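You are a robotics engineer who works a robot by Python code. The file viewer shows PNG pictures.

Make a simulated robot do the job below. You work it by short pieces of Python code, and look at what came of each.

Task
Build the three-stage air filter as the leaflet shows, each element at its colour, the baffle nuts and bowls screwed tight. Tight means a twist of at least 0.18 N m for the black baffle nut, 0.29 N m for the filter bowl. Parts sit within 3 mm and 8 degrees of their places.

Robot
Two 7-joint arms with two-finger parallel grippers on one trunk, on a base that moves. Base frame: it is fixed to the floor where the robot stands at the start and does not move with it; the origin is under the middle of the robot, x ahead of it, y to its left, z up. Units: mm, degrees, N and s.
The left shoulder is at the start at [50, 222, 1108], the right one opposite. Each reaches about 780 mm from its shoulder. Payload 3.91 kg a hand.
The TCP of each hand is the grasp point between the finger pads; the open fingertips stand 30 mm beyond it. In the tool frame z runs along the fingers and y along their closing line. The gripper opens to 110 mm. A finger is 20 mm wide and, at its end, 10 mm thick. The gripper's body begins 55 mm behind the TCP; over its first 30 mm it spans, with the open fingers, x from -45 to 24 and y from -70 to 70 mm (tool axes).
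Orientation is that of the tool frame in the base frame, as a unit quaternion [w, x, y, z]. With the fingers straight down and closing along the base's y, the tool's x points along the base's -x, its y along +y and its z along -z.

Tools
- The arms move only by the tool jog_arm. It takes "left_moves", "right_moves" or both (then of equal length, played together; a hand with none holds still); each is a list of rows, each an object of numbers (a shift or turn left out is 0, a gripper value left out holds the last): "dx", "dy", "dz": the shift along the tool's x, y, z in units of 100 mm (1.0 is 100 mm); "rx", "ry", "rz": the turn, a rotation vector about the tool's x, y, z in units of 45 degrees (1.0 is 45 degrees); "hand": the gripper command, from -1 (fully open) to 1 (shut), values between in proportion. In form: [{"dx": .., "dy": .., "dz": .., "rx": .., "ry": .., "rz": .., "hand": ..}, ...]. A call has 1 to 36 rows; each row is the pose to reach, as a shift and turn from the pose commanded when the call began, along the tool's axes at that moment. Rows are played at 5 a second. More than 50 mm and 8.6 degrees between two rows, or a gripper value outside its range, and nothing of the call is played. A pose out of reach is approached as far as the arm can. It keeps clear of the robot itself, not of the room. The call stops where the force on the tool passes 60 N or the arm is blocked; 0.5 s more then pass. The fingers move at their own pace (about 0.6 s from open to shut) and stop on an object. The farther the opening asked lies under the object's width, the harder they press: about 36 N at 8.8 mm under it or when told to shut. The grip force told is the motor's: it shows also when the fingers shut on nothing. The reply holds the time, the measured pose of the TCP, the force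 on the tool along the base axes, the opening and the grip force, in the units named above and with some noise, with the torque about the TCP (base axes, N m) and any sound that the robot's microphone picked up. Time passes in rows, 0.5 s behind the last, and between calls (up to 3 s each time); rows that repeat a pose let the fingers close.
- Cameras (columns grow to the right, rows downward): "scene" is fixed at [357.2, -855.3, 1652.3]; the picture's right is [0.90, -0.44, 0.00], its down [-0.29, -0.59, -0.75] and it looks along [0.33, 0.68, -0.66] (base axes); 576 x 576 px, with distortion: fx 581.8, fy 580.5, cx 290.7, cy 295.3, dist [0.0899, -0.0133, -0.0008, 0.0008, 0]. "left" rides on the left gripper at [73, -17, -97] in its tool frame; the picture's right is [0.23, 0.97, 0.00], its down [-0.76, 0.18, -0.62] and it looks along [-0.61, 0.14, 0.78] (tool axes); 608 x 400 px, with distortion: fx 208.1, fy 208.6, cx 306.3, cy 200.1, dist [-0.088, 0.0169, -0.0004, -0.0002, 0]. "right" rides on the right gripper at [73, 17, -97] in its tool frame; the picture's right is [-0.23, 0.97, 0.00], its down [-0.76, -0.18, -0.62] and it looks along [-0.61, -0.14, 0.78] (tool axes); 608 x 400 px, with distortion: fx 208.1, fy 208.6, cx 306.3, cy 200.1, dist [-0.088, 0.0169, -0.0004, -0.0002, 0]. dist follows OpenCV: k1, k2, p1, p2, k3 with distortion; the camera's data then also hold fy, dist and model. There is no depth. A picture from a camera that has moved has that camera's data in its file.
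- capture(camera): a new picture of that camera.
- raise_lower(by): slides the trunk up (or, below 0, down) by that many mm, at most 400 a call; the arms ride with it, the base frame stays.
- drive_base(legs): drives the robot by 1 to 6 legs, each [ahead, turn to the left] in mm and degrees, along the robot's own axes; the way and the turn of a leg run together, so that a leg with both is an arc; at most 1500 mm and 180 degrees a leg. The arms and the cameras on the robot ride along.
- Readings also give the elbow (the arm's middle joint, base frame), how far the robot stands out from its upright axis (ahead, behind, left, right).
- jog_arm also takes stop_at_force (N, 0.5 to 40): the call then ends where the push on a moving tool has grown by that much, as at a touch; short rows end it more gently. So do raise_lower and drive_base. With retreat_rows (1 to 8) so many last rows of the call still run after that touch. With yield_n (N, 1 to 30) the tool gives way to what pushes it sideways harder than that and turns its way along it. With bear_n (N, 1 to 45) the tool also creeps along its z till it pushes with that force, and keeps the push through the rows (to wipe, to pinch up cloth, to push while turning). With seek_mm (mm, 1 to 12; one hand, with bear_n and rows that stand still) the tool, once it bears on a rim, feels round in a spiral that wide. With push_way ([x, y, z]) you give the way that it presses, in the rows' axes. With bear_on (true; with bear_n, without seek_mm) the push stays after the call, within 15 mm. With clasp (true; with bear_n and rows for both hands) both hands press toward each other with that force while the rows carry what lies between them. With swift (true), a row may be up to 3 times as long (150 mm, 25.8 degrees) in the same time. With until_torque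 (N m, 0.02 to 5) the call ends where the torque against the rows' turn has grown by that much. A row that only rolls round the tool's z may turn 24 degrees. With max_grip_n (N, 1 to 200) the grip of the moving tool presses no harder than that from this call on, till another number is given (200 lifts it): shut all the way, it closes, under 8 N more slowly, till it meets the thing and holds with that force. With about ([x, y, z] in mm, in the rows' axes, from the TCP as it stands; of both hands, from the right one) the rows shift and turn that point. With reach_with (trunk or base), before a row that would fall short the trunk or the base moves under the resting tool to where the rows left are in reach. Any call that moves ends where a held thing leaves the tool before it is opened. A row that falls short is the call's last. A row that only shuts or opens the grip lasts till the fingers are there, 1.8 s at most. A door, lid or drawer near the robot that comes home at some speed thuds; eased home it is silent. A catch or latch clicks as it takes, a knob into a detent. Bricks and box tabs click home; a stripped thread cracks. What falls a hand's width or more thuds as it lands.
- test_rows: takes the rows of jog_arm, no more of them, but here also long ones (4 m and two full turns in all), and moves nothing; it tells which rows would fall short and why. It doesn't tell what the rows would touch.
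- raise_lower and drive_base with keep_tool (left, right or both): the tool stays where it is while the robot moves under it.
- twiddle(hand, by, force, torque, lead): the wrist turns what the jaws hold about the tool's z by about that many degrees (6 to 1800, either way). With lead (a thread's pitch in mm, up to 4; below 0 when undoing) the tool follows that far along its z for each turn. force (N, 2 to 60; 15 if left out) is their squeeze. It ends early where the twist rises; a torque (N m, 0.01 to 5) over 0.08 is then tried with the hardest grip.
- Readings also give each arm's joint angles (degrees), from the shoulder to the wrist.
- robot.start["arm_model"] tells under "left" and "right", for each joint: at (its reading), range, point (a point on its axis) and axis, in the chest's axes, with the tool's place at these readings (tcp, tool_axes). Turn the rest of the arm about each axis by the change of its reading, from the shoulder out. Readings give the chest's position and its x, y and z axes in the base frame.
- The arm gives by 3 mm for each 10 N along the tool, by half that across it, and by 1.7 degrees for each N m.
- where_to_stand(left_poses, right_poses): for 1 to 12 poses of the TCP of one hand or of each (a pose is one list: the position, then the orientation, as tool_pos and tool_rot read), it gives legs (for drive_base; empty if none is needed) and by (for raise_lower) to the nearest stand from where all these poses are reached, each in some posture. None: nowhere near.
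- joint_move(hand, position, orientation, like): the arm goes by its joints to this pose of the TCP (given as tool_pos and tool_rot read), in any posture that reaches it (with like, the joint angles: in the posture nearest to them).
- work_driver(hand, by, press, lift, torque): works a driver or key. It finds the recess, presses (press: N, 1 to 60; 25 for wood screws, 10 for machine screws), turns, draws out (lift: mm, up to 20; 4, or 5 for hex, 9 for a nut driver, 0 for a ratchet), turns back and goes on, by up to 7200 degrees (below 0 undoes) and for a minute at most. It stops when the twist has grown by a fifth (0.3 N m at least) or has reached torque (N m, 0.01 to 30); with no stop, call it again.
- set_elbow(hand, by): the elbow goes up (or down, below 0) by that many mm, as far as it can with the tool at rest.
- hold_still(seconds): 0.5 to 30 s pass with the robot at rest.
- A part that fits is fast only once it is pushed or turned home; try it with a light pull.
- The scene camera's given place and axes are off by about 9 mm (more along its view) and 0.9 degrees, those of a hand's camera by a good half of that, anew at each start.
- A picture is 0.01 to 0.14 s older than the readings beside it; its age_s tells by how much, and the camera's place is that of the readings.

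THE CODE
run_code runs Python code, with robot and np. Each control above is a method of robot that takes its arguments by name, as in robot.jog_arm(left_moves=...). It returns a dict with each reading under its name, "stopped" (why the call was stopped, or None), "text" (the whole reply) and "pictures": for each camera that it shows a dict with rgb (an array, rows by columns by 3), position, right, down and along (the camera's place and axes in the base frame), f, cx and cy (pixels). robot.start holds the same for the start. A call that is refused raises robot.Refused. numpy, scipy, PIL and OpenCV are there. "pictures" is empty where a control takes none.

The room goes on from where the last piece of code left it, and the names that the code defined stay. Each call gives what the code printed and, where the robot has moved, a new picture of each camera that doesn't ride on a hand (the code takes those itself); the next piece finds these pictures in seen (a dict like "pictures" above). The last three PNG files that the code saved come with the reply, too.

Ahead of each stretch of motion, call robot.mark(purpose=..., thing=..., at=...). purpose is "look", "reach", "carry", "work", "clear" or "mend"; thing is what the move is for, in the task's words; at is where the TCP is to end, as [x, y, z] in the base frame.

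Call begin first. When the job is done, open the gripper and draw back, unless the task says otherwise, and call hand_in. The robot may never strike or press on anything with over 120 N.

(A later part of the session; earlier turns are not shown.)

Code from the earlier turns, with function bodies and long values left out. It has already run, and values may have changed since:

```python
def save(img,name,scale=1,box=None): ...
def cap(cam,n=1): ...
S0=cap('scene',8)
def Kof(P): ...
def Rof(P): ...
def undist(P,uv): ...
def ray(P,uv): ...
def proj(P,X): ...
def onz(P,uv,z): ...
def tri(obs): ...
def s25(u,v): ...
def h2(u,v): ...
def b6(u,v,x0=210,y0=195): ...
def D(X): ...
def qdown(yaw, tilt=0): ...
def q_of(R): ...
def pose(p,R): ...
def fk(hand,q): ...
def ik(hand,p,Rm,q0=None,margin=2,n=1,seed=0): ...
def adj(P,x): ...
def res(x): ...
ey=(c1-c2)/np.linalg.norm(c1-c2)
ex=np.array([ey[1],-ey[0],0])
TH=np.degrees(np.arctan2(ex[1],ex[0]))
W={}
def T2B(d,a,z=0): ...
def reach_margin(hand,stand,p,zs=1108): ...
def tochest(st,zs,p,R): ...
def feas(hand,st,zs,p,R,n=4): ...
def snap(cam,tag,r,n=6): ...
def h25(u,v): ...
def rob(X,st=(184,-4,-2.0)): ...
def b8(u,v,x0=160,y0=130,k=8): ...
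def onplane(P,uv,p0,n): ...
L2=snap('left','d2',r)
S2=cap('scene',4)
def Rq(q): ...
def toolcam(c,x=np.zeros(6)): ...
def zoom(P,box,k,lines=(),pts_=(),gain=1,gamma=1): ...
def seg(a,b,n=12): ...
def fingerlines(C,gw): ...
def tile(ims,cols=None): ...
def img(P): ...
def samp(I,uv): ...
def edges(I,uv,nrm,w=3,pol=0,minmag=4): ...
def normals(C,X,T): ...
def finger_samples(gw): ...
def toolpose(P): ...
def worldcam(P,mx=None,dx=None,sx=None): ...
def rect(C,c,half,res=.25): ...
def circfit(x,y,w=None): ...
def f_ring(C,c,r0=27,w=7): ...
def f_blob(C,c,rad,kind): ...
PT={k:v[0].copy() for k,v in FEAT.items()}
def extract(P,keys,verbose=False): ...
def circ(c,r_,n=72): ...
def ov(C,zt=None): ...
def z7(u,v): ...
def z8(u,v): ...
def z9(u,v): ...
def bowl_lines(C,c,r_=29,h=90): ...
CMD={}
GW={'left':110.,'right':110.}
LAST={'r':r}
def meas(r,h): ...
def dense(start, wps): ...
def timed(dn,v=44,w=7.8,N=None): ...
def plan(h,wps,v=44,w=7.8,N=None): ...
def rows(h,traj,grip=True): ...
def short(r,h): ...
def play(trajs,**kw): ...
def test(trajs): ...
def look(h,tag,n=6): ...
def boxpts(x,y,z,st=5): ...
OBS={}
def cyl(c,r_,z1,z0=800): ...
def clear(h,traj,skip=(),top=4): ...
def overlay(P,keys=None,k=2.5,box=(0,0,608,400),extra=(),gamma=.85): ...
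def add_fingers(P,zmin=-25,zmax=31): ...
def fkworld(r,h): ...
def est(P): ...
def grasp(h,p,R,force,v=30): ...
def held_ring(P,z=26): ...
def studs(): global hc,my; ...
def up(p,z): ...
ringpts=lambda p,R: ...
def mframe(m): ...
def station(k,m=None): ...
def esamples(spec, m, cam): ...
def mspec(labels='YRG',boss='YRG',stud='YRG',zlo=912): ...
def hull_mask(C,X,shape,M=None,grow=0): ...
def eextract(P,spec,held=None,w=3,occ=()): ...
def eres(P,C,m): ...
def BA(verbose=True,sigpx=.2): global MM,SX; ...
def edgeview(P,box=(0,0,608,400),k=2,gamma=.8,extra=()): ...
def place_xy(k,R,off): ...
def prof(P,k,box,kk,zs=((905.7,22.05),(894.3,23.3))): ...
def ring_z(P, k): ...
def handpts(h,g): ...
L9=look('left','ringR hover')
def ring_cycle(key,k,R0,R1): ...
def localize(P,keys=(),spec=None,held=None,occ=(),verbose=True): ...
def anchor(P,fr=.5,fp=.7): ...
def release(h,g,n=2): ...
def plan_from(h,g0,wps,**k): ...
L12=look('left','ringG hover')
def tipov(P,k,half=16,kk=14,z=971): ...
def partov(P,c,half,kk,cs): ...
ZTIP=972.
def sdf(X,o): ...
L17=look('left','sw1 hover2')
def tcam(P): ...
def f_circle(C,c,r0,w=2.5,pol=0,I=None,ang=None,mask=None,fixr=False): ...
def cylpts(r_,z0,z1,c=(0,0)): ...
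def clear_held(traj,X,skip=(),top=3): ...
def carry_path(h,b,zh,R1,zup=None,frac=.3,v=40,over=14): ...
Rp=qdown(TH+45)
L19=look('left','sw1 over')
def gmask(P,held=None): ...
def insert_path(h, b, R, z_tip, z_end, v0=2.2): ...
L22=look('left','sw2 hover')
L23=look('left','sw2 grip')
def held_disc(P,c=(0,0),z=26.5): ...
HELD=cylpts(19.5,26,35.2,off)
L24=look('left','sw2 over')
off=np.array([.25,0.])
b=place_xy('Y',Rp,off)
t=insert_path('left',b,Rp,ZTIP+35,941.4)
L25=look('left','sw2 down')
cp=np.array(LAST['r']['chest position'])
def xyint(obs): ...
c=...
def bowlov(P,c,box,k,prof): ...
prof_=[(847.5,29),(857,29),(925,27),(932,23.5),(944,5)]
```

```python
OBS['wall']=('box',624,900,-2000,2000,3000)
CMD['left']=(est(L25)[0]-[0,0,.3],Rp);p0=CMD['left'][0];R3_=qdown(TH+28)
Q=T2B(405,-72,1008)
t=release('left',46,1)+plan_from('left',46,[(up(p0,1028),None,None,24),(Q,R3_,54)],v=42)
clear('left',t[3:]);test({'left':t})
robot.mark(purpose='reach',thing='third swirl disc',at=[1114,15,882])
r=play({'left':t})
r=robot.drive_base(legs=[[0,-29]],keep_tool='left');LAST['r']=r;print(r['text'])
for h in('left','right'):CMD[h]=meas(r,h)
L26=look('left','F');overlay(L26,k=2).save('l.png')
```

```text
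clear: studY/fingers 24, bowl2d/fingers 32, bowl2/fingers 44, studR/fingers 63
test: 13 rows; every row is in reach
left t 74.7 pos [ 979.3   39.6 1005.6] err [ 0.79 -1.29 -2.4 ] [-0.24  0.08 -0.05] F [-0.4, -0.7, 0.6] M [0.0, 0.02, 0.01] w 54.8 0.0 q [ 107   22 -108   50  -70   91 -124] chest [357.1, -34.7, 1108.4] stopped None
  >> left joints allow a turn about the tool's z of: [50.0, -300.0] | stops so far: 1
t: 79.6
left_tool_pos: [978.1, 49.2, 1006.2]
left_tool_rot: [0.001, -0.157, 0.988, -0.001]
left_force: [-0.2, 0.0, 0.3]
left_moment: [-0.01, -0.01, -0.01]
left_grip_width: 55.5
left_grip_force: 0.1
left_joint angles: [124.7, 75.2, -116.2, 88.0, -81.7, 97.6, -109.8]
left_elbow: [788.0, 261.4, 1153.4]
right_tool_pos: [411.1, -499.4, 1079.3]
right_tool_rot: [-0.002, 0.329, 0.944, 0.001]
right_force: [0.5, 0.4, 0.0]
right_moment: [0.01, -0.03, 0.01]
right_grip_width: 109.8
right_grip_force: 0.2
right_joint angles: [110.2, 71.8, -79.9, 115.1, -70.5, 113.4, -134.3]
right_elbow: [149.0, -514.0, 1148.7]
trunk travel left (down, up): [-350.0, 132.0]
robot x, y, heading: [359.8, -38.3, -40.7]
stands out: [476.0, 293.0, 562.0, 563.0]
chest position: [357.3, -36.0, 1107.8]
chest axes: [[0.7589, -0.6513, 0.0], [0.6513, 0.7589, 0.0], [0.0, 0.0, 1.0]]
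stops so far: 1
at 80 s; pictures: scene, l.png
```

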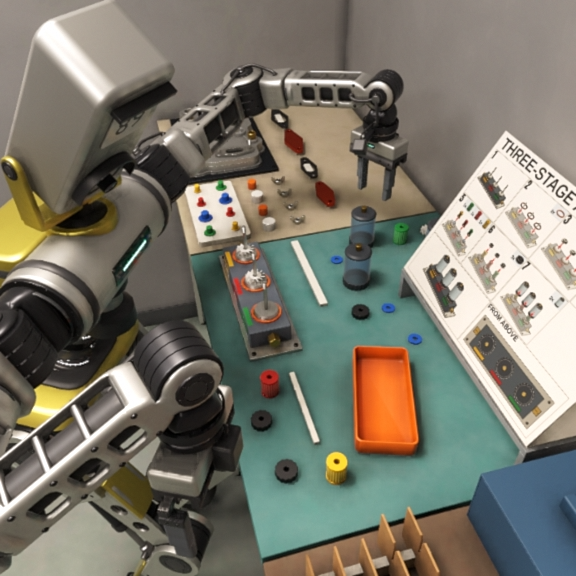

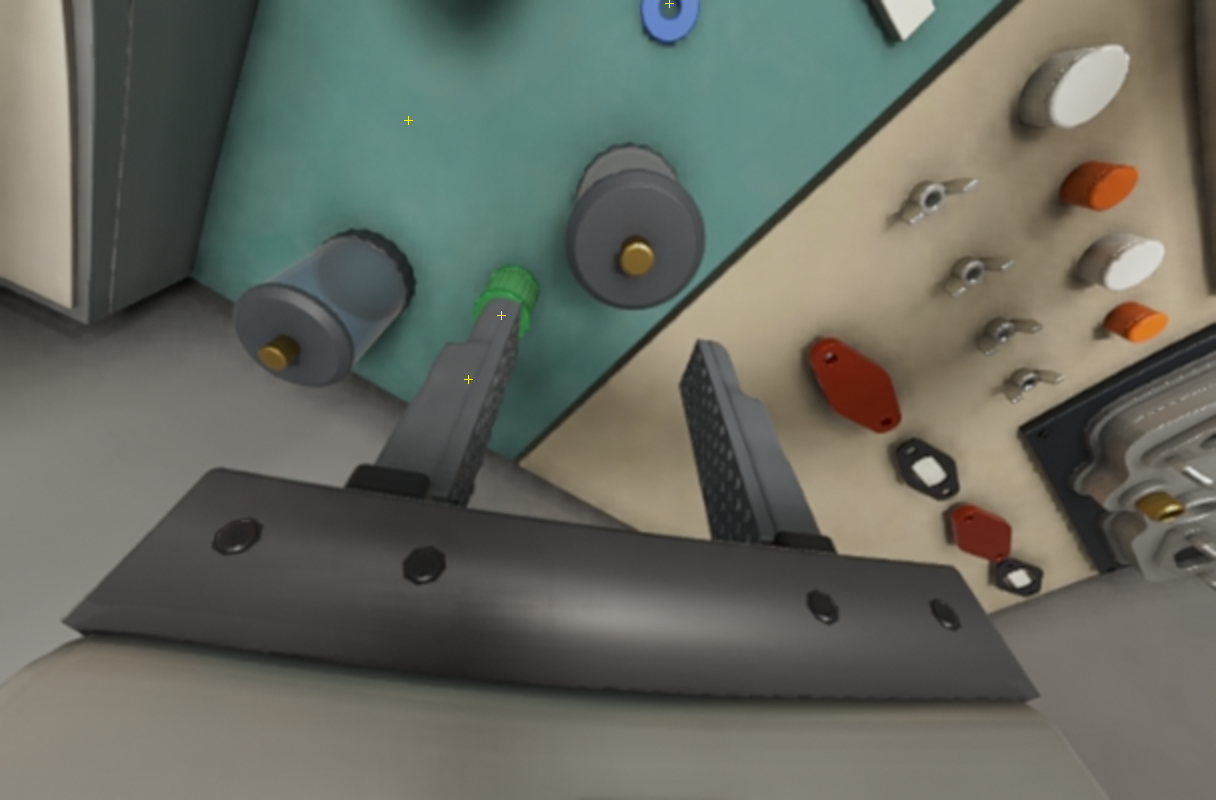

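```python
CMD['left']=L26['T'];g=PT['sw3']
t=plan('left',[(up(g-22*ex,975),R3_,54,35),(up(g,922),None,None)],v=30)
clear('left',t,top=6);test({'left':t+[(up(g,882),R3_,54)]})
r=play({'left':t})
L27=look('left','sw3 hover');overlay(L27,k=2).save('l.png')
print(f_circle(worldcam(L27),PT['sw3'],11.8,pol=-1),PT['sw3'])
```

```text
clear: wall/body 19, bowl3/fingers 25, bowl2d/fingers 32, sw3/fingers 34, bowl2/fingers 35, bowl3d/fingers 45
test: 10 rows; every row is in reach
left t 81.8 pos [1113.2   14.7  921.5] err [-1.24 -0.76 -0.5 ] [-0.    0.    0.06] F [0.5, -0.3, 0.6] M [-0.03, 0.01, -0.02] w 54.0 0.0 q [  96   44 -112   26  -72   86 -141] chest [357.3, -36.0, 1107.8] stopped None
  >> left joints allow a turn about the tool's z of: [30.0, -310.0] | stops so far: 1
(array([1116.85,   14.58,  856.09]), 11.92, 0.15, 48) [1114.44   15.46  856.09]
at 82 s; pictures: scene, l.png
```

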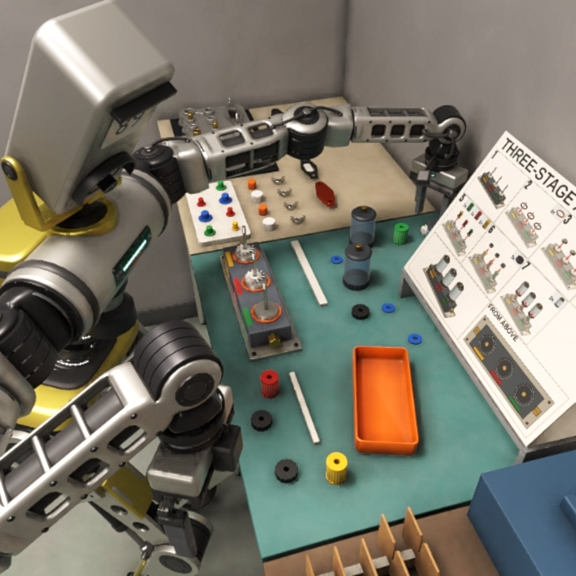

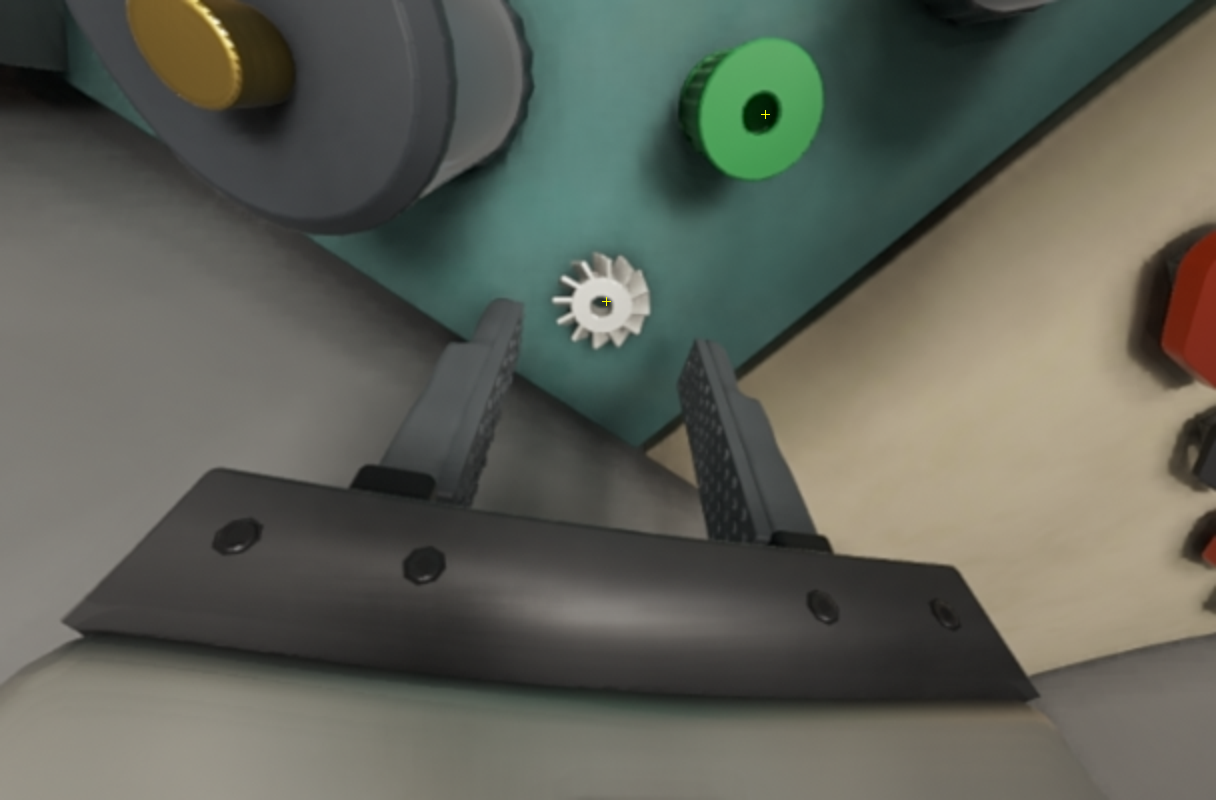

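```python
print(f_circle(worldcam(L17),[824.5,-196.7,856.1],11.8,pol=-1),f_circle(worldcam(L27),PT['green'],15.5,pol=-1),PT['green'])
L27['dx']=np.array([0,0,-.8,0,0,0.]);anchor(L27)
g=f_circle(worldcam(L27),PT['sw3'],11.8,pol=-1)[0];print(g)
clear('left',[(up(g,882),R3_,54)],skip=('sw3',));test({'left':plan('left',[(up(g,882),R3_,None)])})
r=grasp('left',up(g,882.2),R3_,12,v=18)
L28=look('left','sw3 grip');overlay(L28,k=2).save('l.png')
for z in(25,26,27):held_disc(L28,z=z)
print(L28['T'][0])
```

```text
(array([ 824.67, -196.74,  856.1 ]), 11.73, 0.3, 54) (array([1038.08,   15.63,  887.34]), 15.15, 0.09, 56) [1037.52   16.85  887.34]
anchor [-1.02 -0.46 -1.48] [-0.06 -0.07  0.09]
[1116.51   14.4   856.09]
clear: bowl3/body 13, wall/body 17, bowl3d/cam 22, bowl3/cam 28
test: 3 rows; every row is in reach
left t 84.6 pos [1117.4   14.2  882.8] err [ 0.89 -0.2   0.6 ] [ 0.02 -0.11  0.06] F [-0.7, 0.4, -0.2] M [0.01, 0.03, 0.01] w 36.4 9.8 q [  90   41 -111   20  -70   83 -144] chest [357.3, -36.0, 1107.8] stopped None
  >> left joints allow a turn about the tool's z of: [20.0, -320.0] | stops so far: 1
hub (array([ 0.24, -0.2 , 25.  ]), 11.65, 0.19, 47) hole (array([ 0.19, -0.03, 25.  ]), 4.44, 0.08, 47)
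hub (array([-0.39, -0.09, 26.  ]), 11.75, 0.21, 49) hole (array([-0.42,  0.1 , 26.  ]), 4.48, 0.08, 47)
hub (array([-0.99,  0.05, 27.  ]), 11.86, 0.19, 47) hole (array([-1.03,  0.22, 27.  ]), 4.52, 0.08, 47)
[1117.42   14.25  883.49]
at 85 s; pictures: scene, l.png
```

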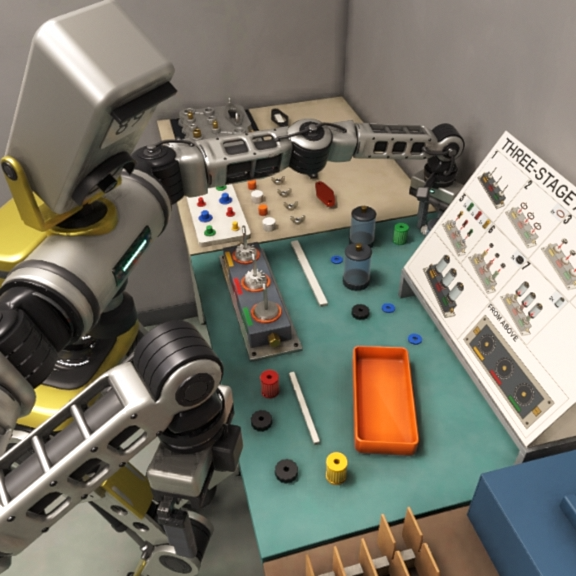

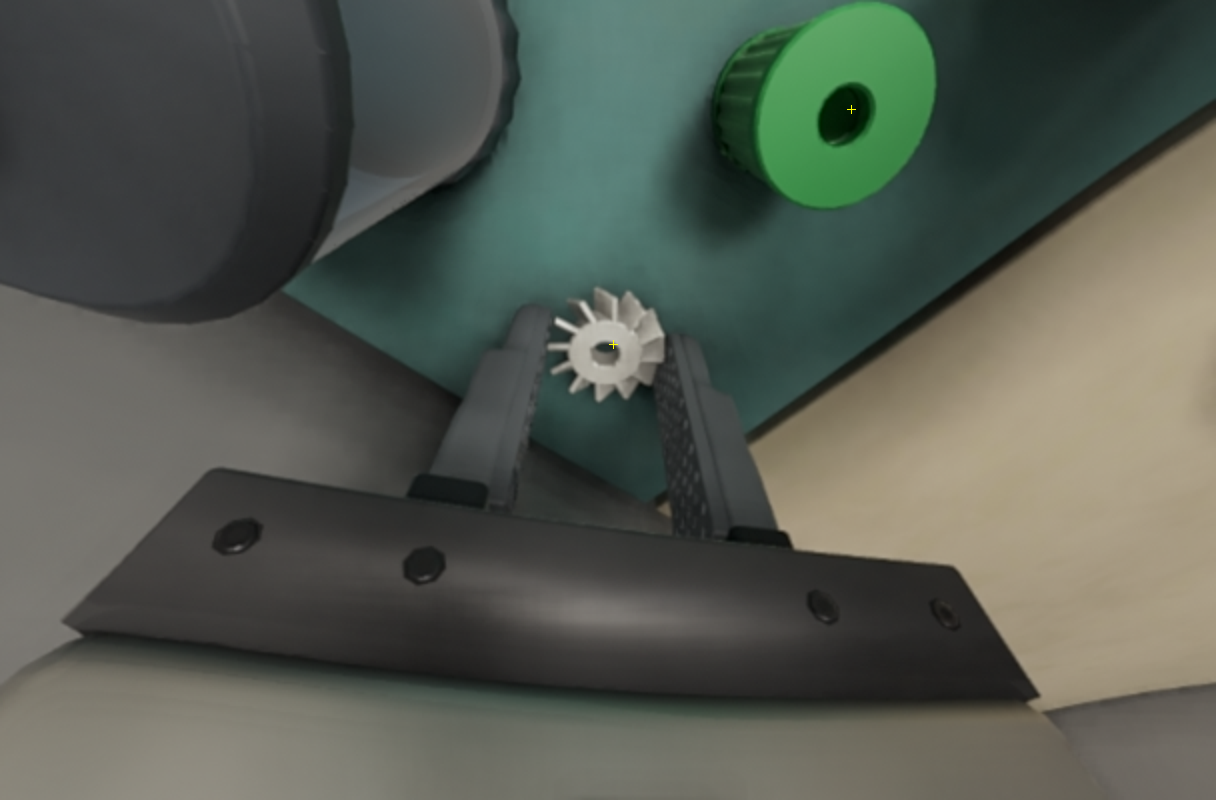

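```python
OBS.pop('sw3');off=np.array([-.65,.05]);HELD=cylpts(19.5,26,35.4,off);p0=CMD['left'][0]
Rg=qdown(TH+35);b=place_xy('G',Rg,off)
t=plan('left',[(up(p0-6*ex,945),None,None,25),(up(p0-70*ex+4*ey,1010),None,None,40),(up(b,1030),Rg,None,30),(up(b,1013.5),None,None)],v=40)
clear('left',[(p,R,37) for p,R,g in t[1:]]);clear_held(t[1:],HELD);test({'left':t+[(up(b,z),Rg,0) for z in(990,965,941)]})
```

```text
clear: studG/fingers 17, wall/body 21, bowl3/fingers 31, bowl2d/fingers 39
held clear: studG 6, bowl1d 39, green 39
test: 21 rows; every row is in reach
at 85 s; pictures: scene
```

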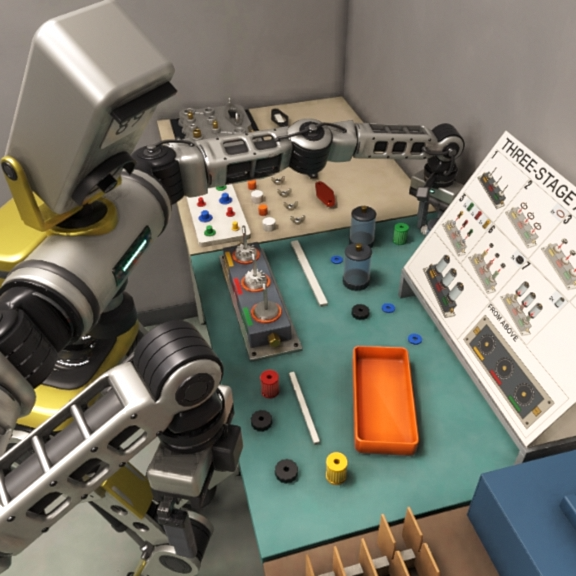

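```python
robot.mark(purpose='carry',thing='third swirl disc onto the green stud',at=[653,-109,942])
r=play({'left':t})
L29=look('left','sw3 over');localize(L29,['w3','w2','h1','h2'],mspec(boss='G',zlo=925),HELD);edgeview(L29).save('l.png');held_disc(L29,off,26.4);print(b)
```

```text
left t 88.7 pos [ 652.6 -108.9 1016.3] err [0.39 0.42 2.8 ] [ 0.09  0.14 -0.06] F [-0.5, -0.2, 0.1] M [0.04, 0.0, 0.01] w 36.4 10.8 q [ 130   45 -107  136  -61   79  -31] chest [357.9, -35.5, 1106.9] stopped None
  >> left joints allow a turn about the tool's z of: [150.0, -230.0] | stops so far: 1
loc sw3 over [-0.13 -0.93 -0.2  -0.   -0.03  0.02] sd [0.19 0.23 0.29] pts [-0.  -0.1 -0.3 -0.  -0.   0.5  0.4 -0.1] est [ 652.97 -110.03 1015.81] cmd [ 652.21 -109.32 1013.5 ]
   edges [(25, 0.06), (24, 0.14), (21, 0.13), (15, 0.57)]
hub (array([-0.54,  0.1 , 26.4 ]), 11.74, 0.19, 53) hole (array([-0.58,  0.17, 26.4 ]), 4.48, 0.09, 52)
[ 652.21 -109.32    0.  ]
at 89 s; pictures: scene, l.png
```

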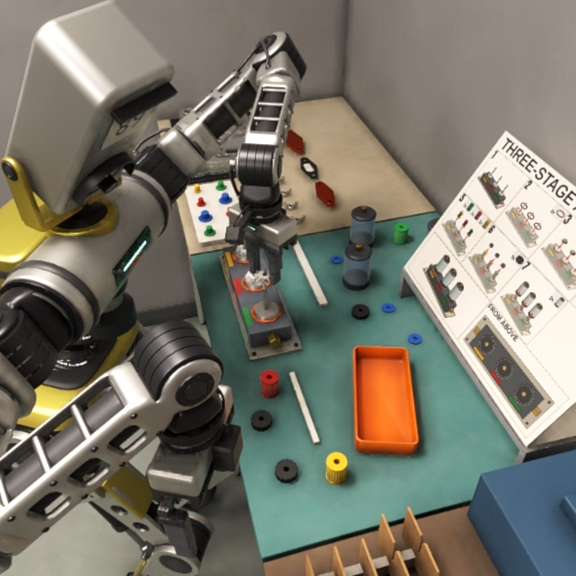

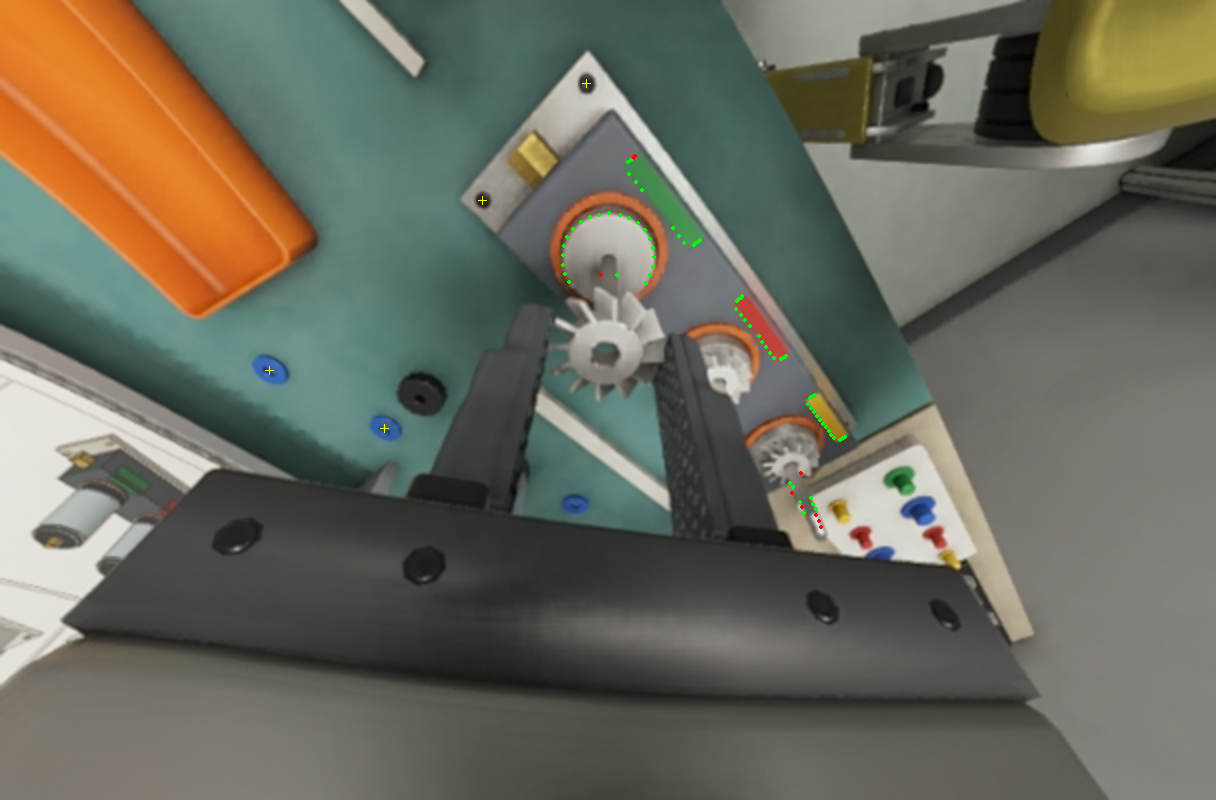

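```python
anchor(L29,fp=.8);off=np.array([-.6,.1]);b=place_xy('G',Rg,off)
t=insert_path('left',b,Rg,ZTIP+35.3,941.6)
r=play({'left':t},stop_at_force=7)
L30=look('left','sw3 down');localize(L30,['w3','h1','h2'],mspec(boss='',zlo=925),HELD);edgeview(L30,(100,0,460,270),4).save('a.png');print(b)
```

```text
anchor [ 0.76 -0.72  2.31] [0.05 0.08 0.01]
left t 92.6 pos [ 652.6 -107.4  941.6] err [0.32 1.94 0.  ] [-0.02  0.11 -0.17] F [-0.4, 1.3, 3.4] M [0.08, 0.0, -0.03] w 36.3 9.9 q [ 121   43 -116  140  -77   71  -25] chest [357.4, -35.2, 1108.5] stopped None
  >> left joints allow a turn about the tool's z of: [150.0, -210.0] | stops so far: 1
loc sw3 down [-0.31 -1.48  0.22  0.08  0.05  0.06] sd [0.12 0.11 0.2 ] pts [ 0.1 -0.1  0.3  0.5 -0.  -0.2] est [ 652.07 -108.93  941.69] cmd [ 652.28 -109.34  941.6 ]
   edges [(28, 0.08), (24, 0.13), (11, 0.24)]
[ 652.28 -109.34    0.  ]
at 93 s; pictures: scene, a.png
```

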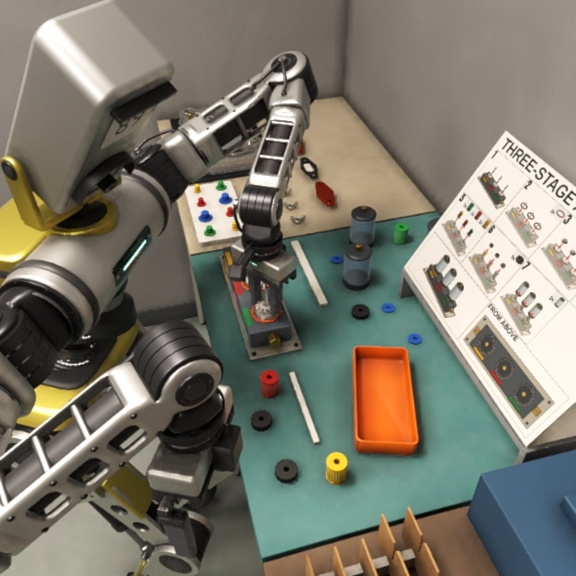

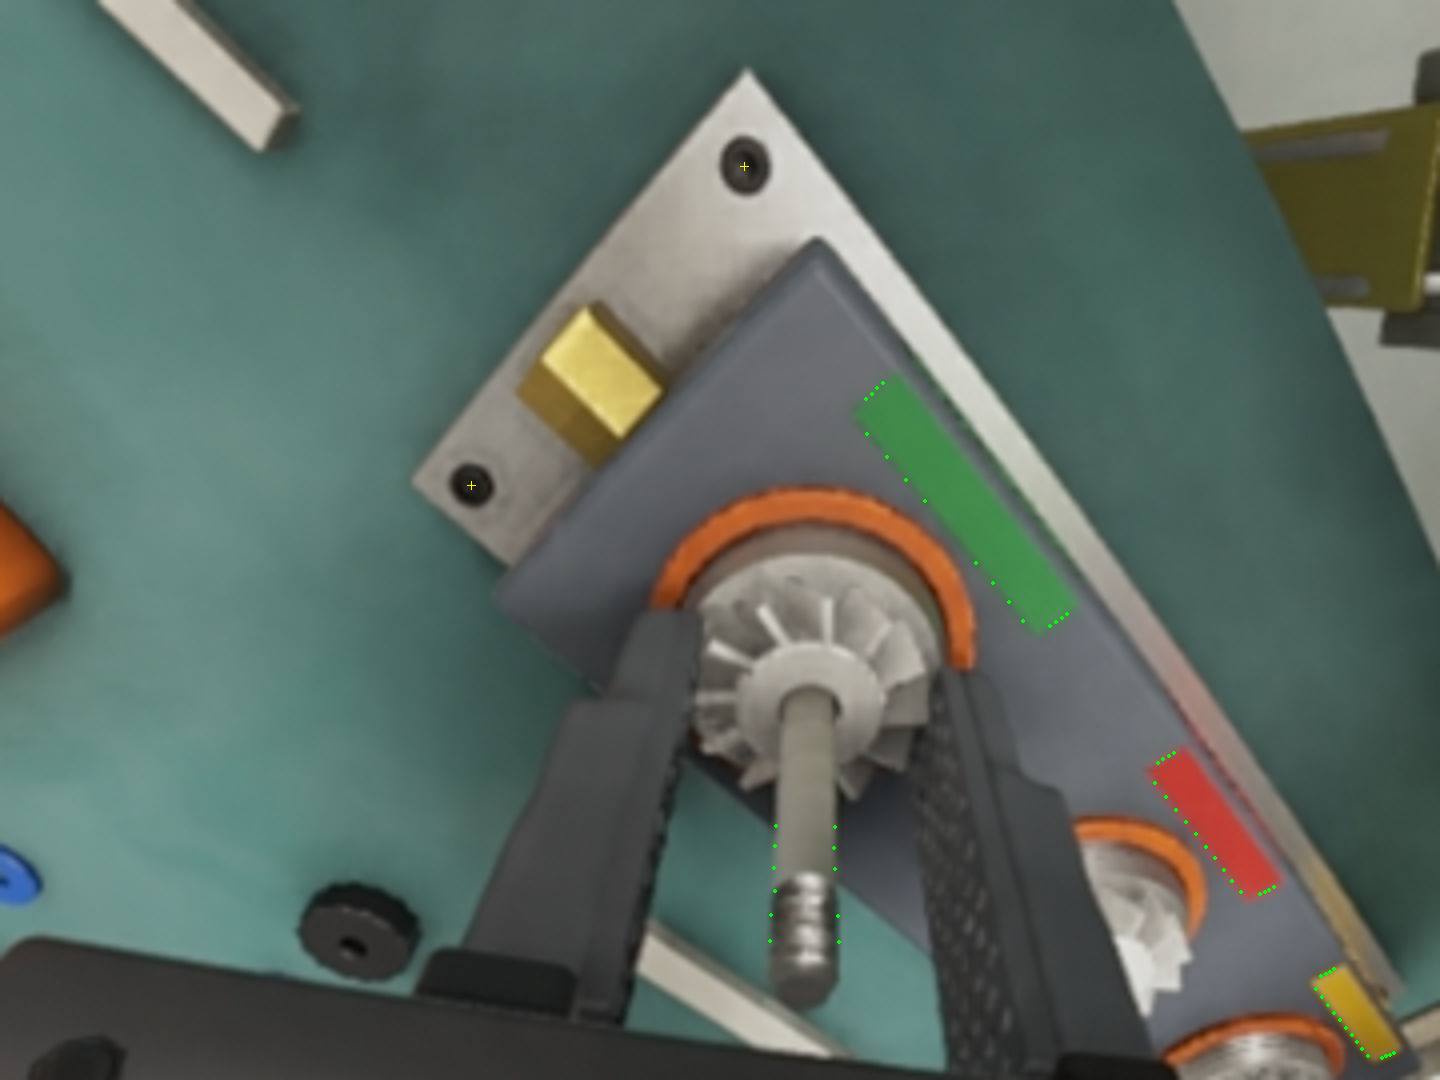

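```python
def boxlines(x,y,z):
    c=np.array([[a,b,c_] for a in x for b in y for c_ in z],float);return [seg(c[i],c[j],4) for i in range(8) for j in range(i) if bin(i^j).count('1')==1]
S2['cam']='scene';C=worldcam(S2);p,R=est(L2)
ls=[proj(C,p+R.apply(l)) for bx in[((-25,25),(-57,57),(-75,-55)),((-25,25),(-73,73),(-125,-85)),((-46,-25),(-45,45),(-125,-70)),((-10,10),(-65,-55),(5,30))] for l in boxlines(*bx)]
tile([zoom(S2,(215,0,335,130),6,gamma=.7),zoom(S2,(215,0,335,130),6,ls,gamma=.7)]).save('a.png')
def leaflines(P):
    C=worldcam(P);return [proj(C,seg(T2B(d,-262,z),T2B(d,-480,z),30)) for d,z in((398,922),(397,910),(398+20,922+34.6))]
tile([zoom(L17,(0,20,200,330),4,leaflines(L17),gamma=.7),zoom(L22,(0,50,210,330),4,leaflines(L22),gamma=.7)]).save('b.png')
for nm,o in{'sheet corner':[(worldcam(L22),h2(237,224)),(worldcam(L12),h2(146,460)),(worldcam(L19),h2(165,433))],'frame corner':[(worldcam(L22),h2(272,209)),(worldcam(L12),h2(172,447)),(worldcam(L23),h2(117,283))],'foot':[(worldcam(L22),h2(398,160)),(worldcam(L23),h2(351,183)),(worldcam(L12),h2(281,347)),(worldcam(L9),h2(132,208))]}.items():
    X,e=tri(o);print(nm,X,e,D(X))
```

```text
sheet corner [ 934.21 -138.44  924.49] [1.1, 0.2, 0.9] depth 394 along -256
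frame corner [ 933.37 -135.64  916.32] [0.9, 0.6, 0.4] depth 393 along -254
foot [ 933.99 -136.13  847.49] [0.8, 0.4, 0.6, 0.4] depth 393 along -254
at 93 s; pictures: a.png, b.png
```

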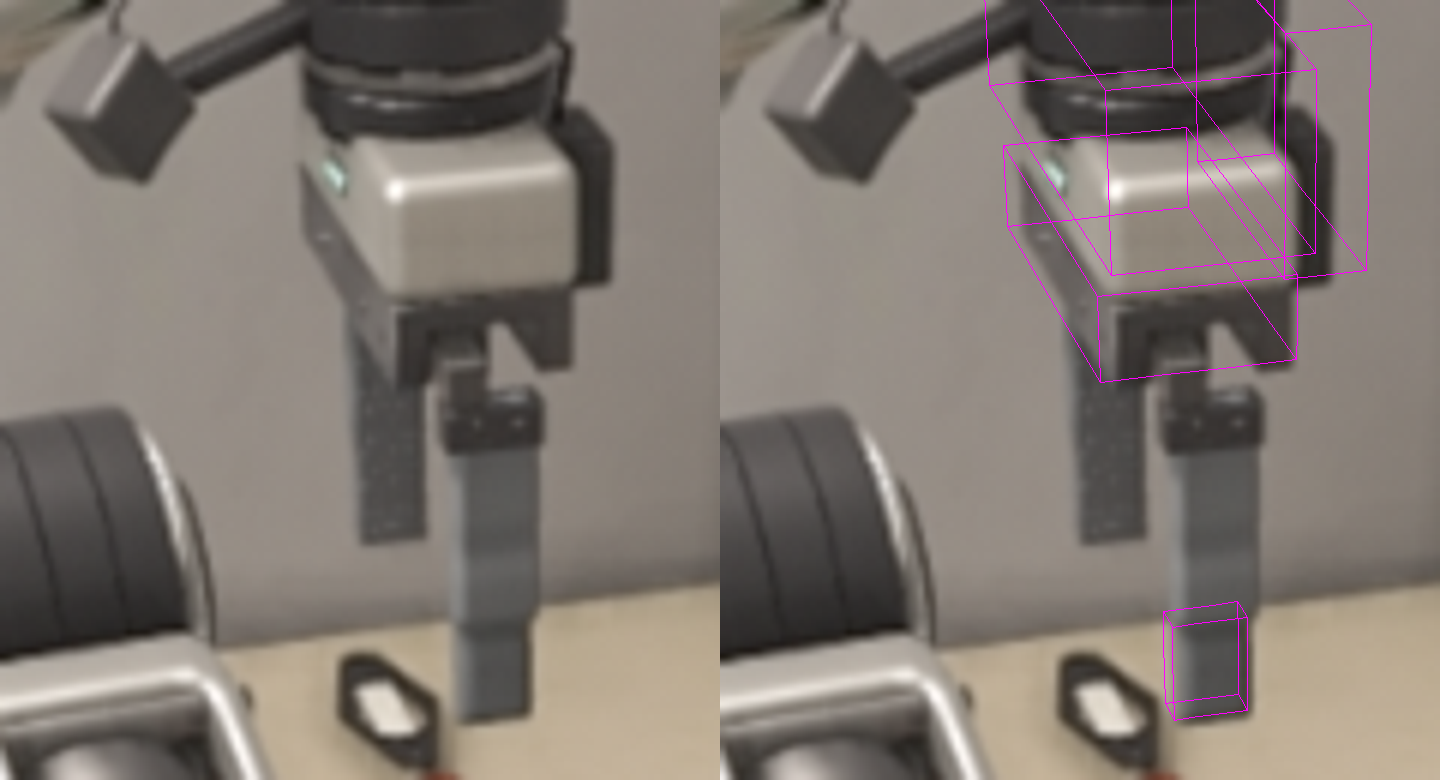

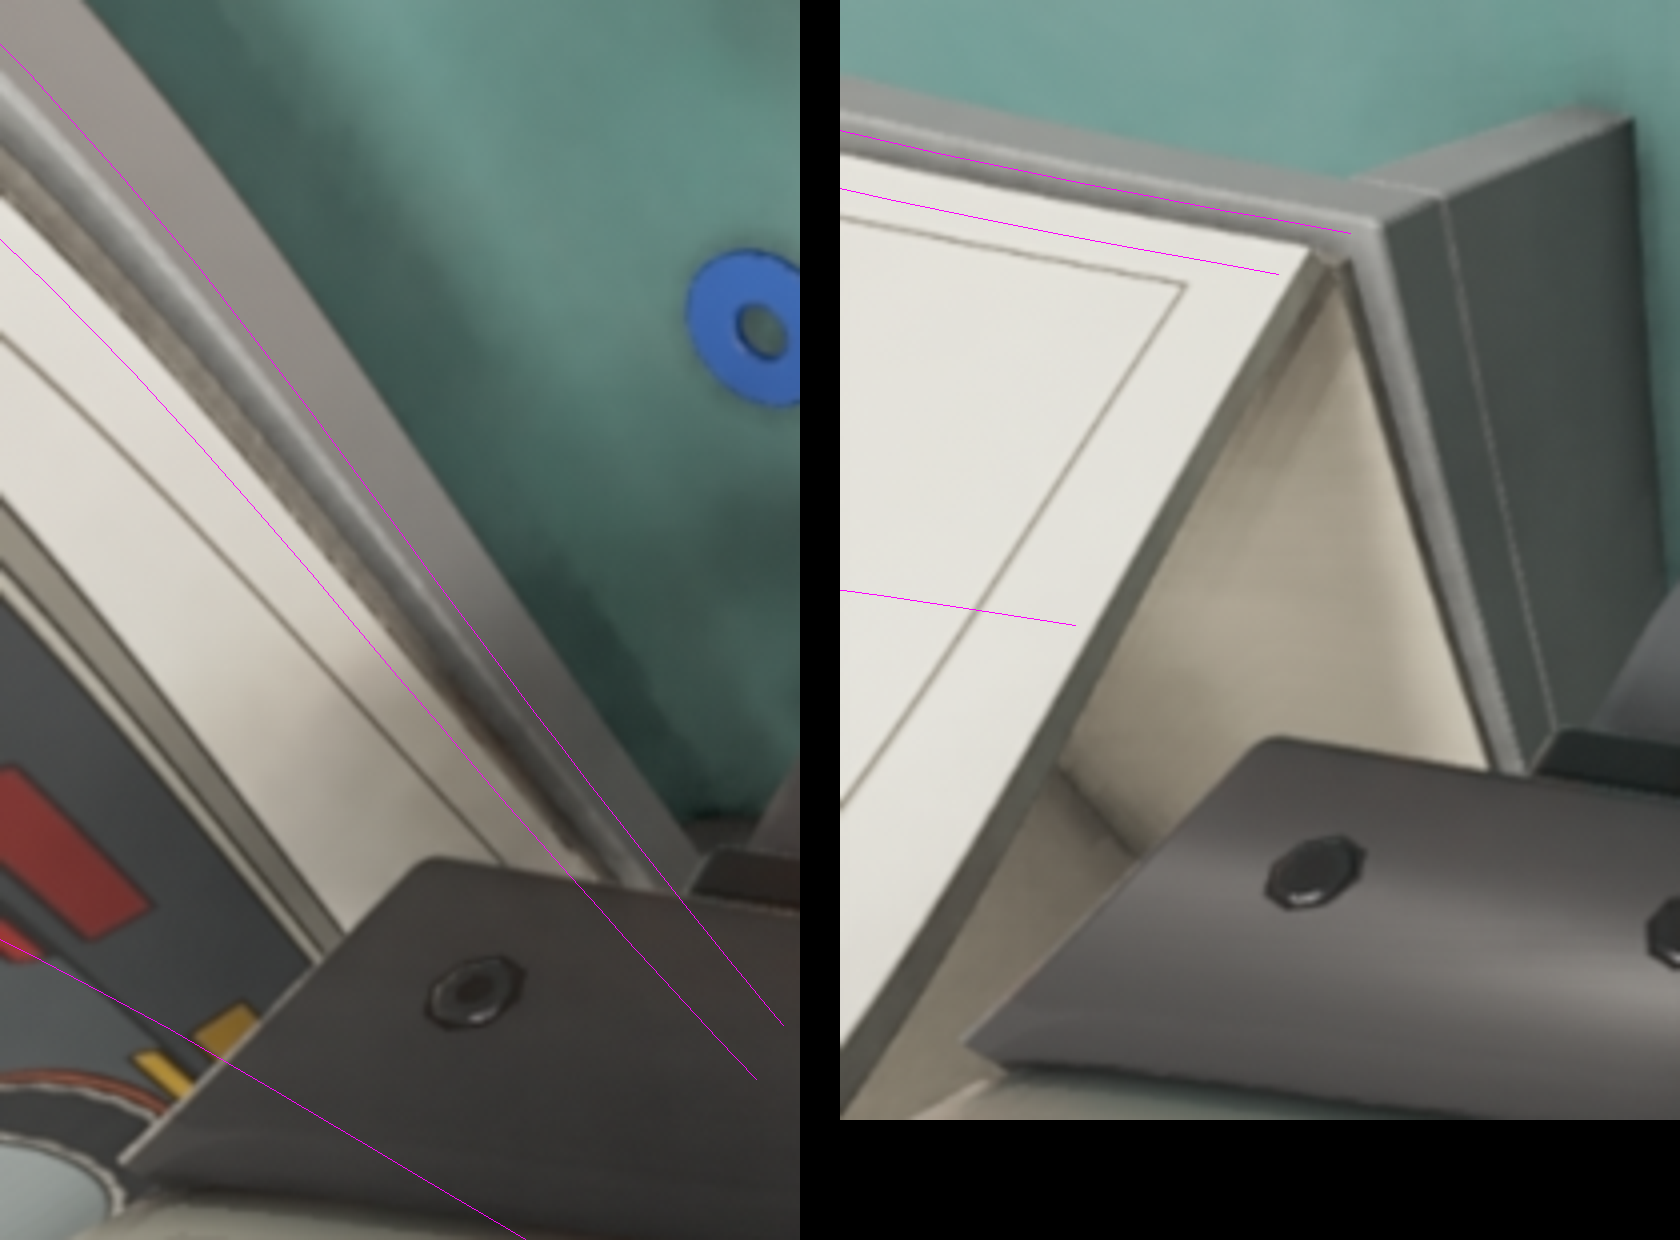

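```python
ZT=847.5;OBS['leaf']=('leaf',392.5)
for k in'YRG':OBS['disc'+k]=cyl(PT['b'+k],19.5,915.5)
def tip_pose(c,R,xo=0,lift=.3):
    # TCP so that the lowest fingertip corner is lift above the bench and c lies at tool x = xo
    low=min(R.apply([x,0,32.3])[2] for x in(-10,10));z=ZT+lift-low
    tz=R.apply([0,0,1]);tx=R.apply([1,0,0]);s_=(c[2]-z-xo*tx[2])/tz[2]
    return np.array([*(c-xo*tx-s_*tz)[:2],z])
for k in('w3','w2'):
  for tilt in(0,4,6,8):
    R=qdown(TH,tilt);p=tip_pose(up(PT[k],849.5),R);print(k,tilt,p,end=' ');clear('left',[(p,R,42)])
for yaw in(-20,20,40):
    R=qdown(TH+yaw,0);p=tip_pose(up(PT['w2'],849.5),R);print('w2',yaw,end=' ');clear('left',[(p,R,42)])
for yaw in(0,20,45,70,90):
    R=qdown(TH+yaw,0);p=tip_pose(up(PT['w1'],849.5),R);print('w1',yaw,end=' ');clear('left',[(p,R,42)])
```

```text
w3 0 [ 889.67 -255.52  880.1 ] clear: leaf/body -7, leaf/fingers 11, tray/fingers 31, tray/body 49
w3 4 [ 887.52 -255.12  880.72] clear: leaf/body 1, leaf/fingers 11, tray/fingers 29, tray/body 47
w3 6 [ 886.42 -254.92  880.97] clear: leaf/body 5, leaf/fingers 11, tray/fingers 27, tray/body 45
w3 8 [ 885.29 -254.71  881.18] clear: leaf/body 9, leaf/fingers 11, tray/fingers 26, tray/body 44
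w2 0 [ 892.53 -161.46  880.1 ] clear: bowl1/body 3, leaf/body 5, bowl1d/body 17, leaf/fingers 25
w2 4 [ 890.38 -161.06  880.72] clear: bowl1/body 2, leaf/body 13, bowl1d/body 16, leaf/fingers 25
w2 6 [ 889.27 -160.86  880.97] clear: bowl1/body 1, bowl1d/body 16, leaf/body 17, leaf/fingers 25
w2 8 [ 888.15 -160.65  881.18] clear: bowl1/body 0, bowl1d/body 16, leaf/body 21, leaf/fingers 25
w2 -20 clear: leaf/body -4, bowl1/body 11, leaf/fingers 13, nutC/fingers 24
w2 20 clear: leaf/body -6, bowl1/body 3, leaf/fingers 13, bowl1d/body 22
w2 40 clear: leaf/body -20, bowl1/body 3, leaf/fingers 4, nutC/fingers 16
w1 0 clear: bowl1d/body 2, bowl1/body 3, bowl1/fingers 16, bowl2/body 18
w1 20 clear: bowl1d/body 2, bowl1/body 3, bowl1/fingers 16, bowl2/body 21
w1 45 clear: bowl1/body 3, bowl1d/body 16, bowl1/fingers 20, bowl2/body 20
w1 70 clear: bowl1d/cam 13, bowl2/body 13, bowl2d/body 17, bowl1/body 18
w1 90 clear: bowl2/body 3, bowl2d/body 13, bowl1d/cam 13, bowl2/fingers 21
at 93 s; pictures: none, as the robot has not moved
```

```python
def handpts(h,g):
    cy=-17 if h=='left' else 17;o={}
    o['fingers']=np.vstack([boxpts((-xx,xx),(sg*g/2,sg*(g/2+t)),z,4) for sg in(-1,1) for xx,t,z in((10,10,(5,32.3)),(11,16,(-45,5)),(13,17,(-60,-45)))])
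    o['body']=np.vstack([boxpts((-25,25),(-60,60),(-85,-55)),boxpts((-25,25),(-73,73),(-120,-82)),boxpts((-46,-25),(-40,40),(-110,-67)),boxpts((-40,40),(-40,40),(-190,-120),8)])
    o['cam']=boxpts((60,108),(cy-24,cy+24),(-132,-78));return o
CMD['left']=(est(L30)[0]-[0,0,.8],Rg);p0=CMD['left'][0]
Rw=qdown(TH,8);pg=tip_pose(up(PT['w3'],849.5),Rw,1);clear('left',[(pg,Rw,42)])
hov=pg+[0,0,36]-4*ex
t=release('left',46,1)+plan_from('left',46,[(up(p0,1028),None,None,24),(up(pg-45*ex,1005),Rw,42,50),(hov,None,None)],v=38)
clear('left',t[3:],top=6);test({'left':t+[(pg,Rw,42)]})
robot.mark(purpose='reach',thing='first blue washer',at=[float(v) for v in pg])
r=play({'left':t})
L31=look('left','w3 hover');localize(L31,['w3']);overlay(L31,k=2).save('l.png')
```

```text
clear: leaf/body 6, leaf/fingers 10, tray/fingers 26, tray/body 44
clear: leaf/fingers 14, studG/fingers 21, leaf/body 28, tray/fingers 28, studR/fingers 56, discG/fingers 66
test: 16 rows; every row is in reach
left t 96.6 pos [ 881.7 -254.1  918.8] err [-0.65  0.07  1.62] [ 0.13 -0.07  0.35] F [-1.0, -0.3, -0.2] M [0.01, -0.01, 0.01] w 43.3 0.0 q [ 104   30 -113   81  -83   75 -100] chest [357.5, -35.2, 1108.5] stopped None
  >> left joints allow a turn about the tool's z of: [70.0, -280.0] | stops so far: 1
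loc w3 hover [-1.26  1.35 -0.61  0.01  0.01  0.  ] sd [0.81 0.29 1.21] pts [ 0.2 -0.2] est [ 880.45 -252.79  917.6 ] cmd [ 882.35 -254.17  917.18]
at 97 s; pictures: scene, l.png
```

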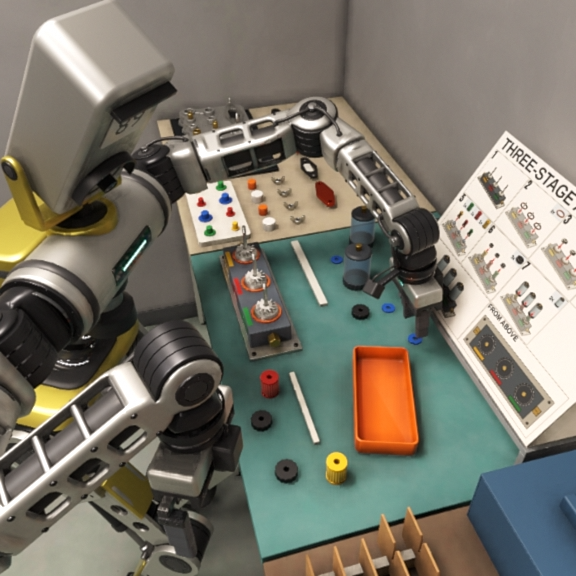

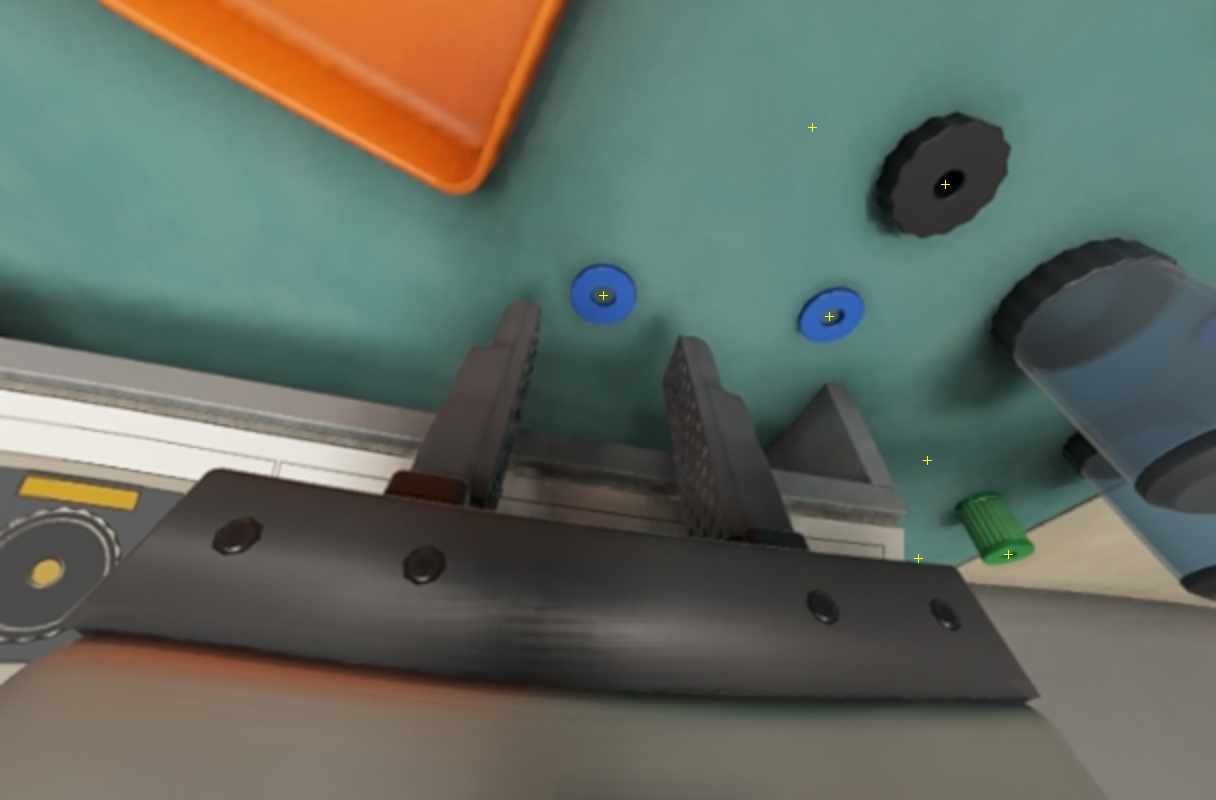

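```python
localize(L31,['w3','w2','nutC']);anchor(L31,fp=.8)
def bluech(P):I=img(P);return I[...,2]-I[...,1]
print(f_circle(worldcam(L31),PT['w3'],13,pol=-1,I=bluech(L31)),PT['w3'])
pg=tip_pose(up(f_blob(worldcam(L31),PT['w3'],19,'blue')[0],849.5),Rw,0.5,lift=0)
def touch_path(h,pg,R,over=1.0):
    p0=CMD[h][0];g=GW[h];top=pg+[0,0,4]
    n=max(1,int(np.ceil(np.linalg.norm(top-p0)/4.8)))
    return [(p0+(top-p0)*np.array([min(1,1.6*f),min(1,1.6*f),f]),R,g) for f in np.linspace(0,1,n+1)[1:]]+[(pg+[0,0,z],R,g) for z in(2,.8,-.2,-over)]
r=play({'left':touch_path('left',pg,Rw,1.2)},stop_at_force=2.5)
L32=look('left','w3 touch');localize(L32,['w3','w2','nutC']);print(pg);overlay(L32,k=2).save('l.png')
```

```text
loc w3 hover [-0.7   1.26 -1.42  0.01  0.   -0.01] sd [0.25 0.28 0.39] pts [ 0.5 -0.4 -0.2  0.3 -0.  -0.1] est [ 881.01 -252.89  916.78] cmd [ 882.35 -254.17  917.18]
anchor [-1.34  1.27 -0.39] [ 0.11 -0.05  0.35]
(array([ 889.81, -255.7 ,  850.36]), 13.11, 0.21, 60) [ 889.67 -255.52  850.36]
left t 99.8 pos [ 886.9 -257.   881.4] err [ 0.95 -2.06  1.72] [ 0.15 -0.19 -0.12] F [-0.9, 0.4, 0.1] M [-0.03, -0.01, 0.01] w 43.3 0.0 q [ 100   29 -114   79  -86   72 -101] chest [357.4, -35.2, 1108.5] stopped stopped in row 11 (left hand): the force on the tool changed by as much as was asked; the commanded pose now lies on the row's line, as far along as the tool got
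  >> left joints allow a turn about the tool's z of: [70.0, -270.0] | stops so far: 1 | stopped in row 11 (left hand): the force on the tool changed by as much as was asked; the commanded pose now lies on the row's line, as far along as the tool got
loc w3 touch [-1.39  1.49 -0.24  0.01  0.02 -0.01] sd [0.21 0.24 0.27] pts [ 0.4 -0.1 -0.7 -0.   0.3 -0. ] est [ 885.92 -255.14  880.92] cmd [ 886.9 -257.   881.4]
[ 885.95 -254.94  880.88]
at 100 s; pictures: scene, l.png
```

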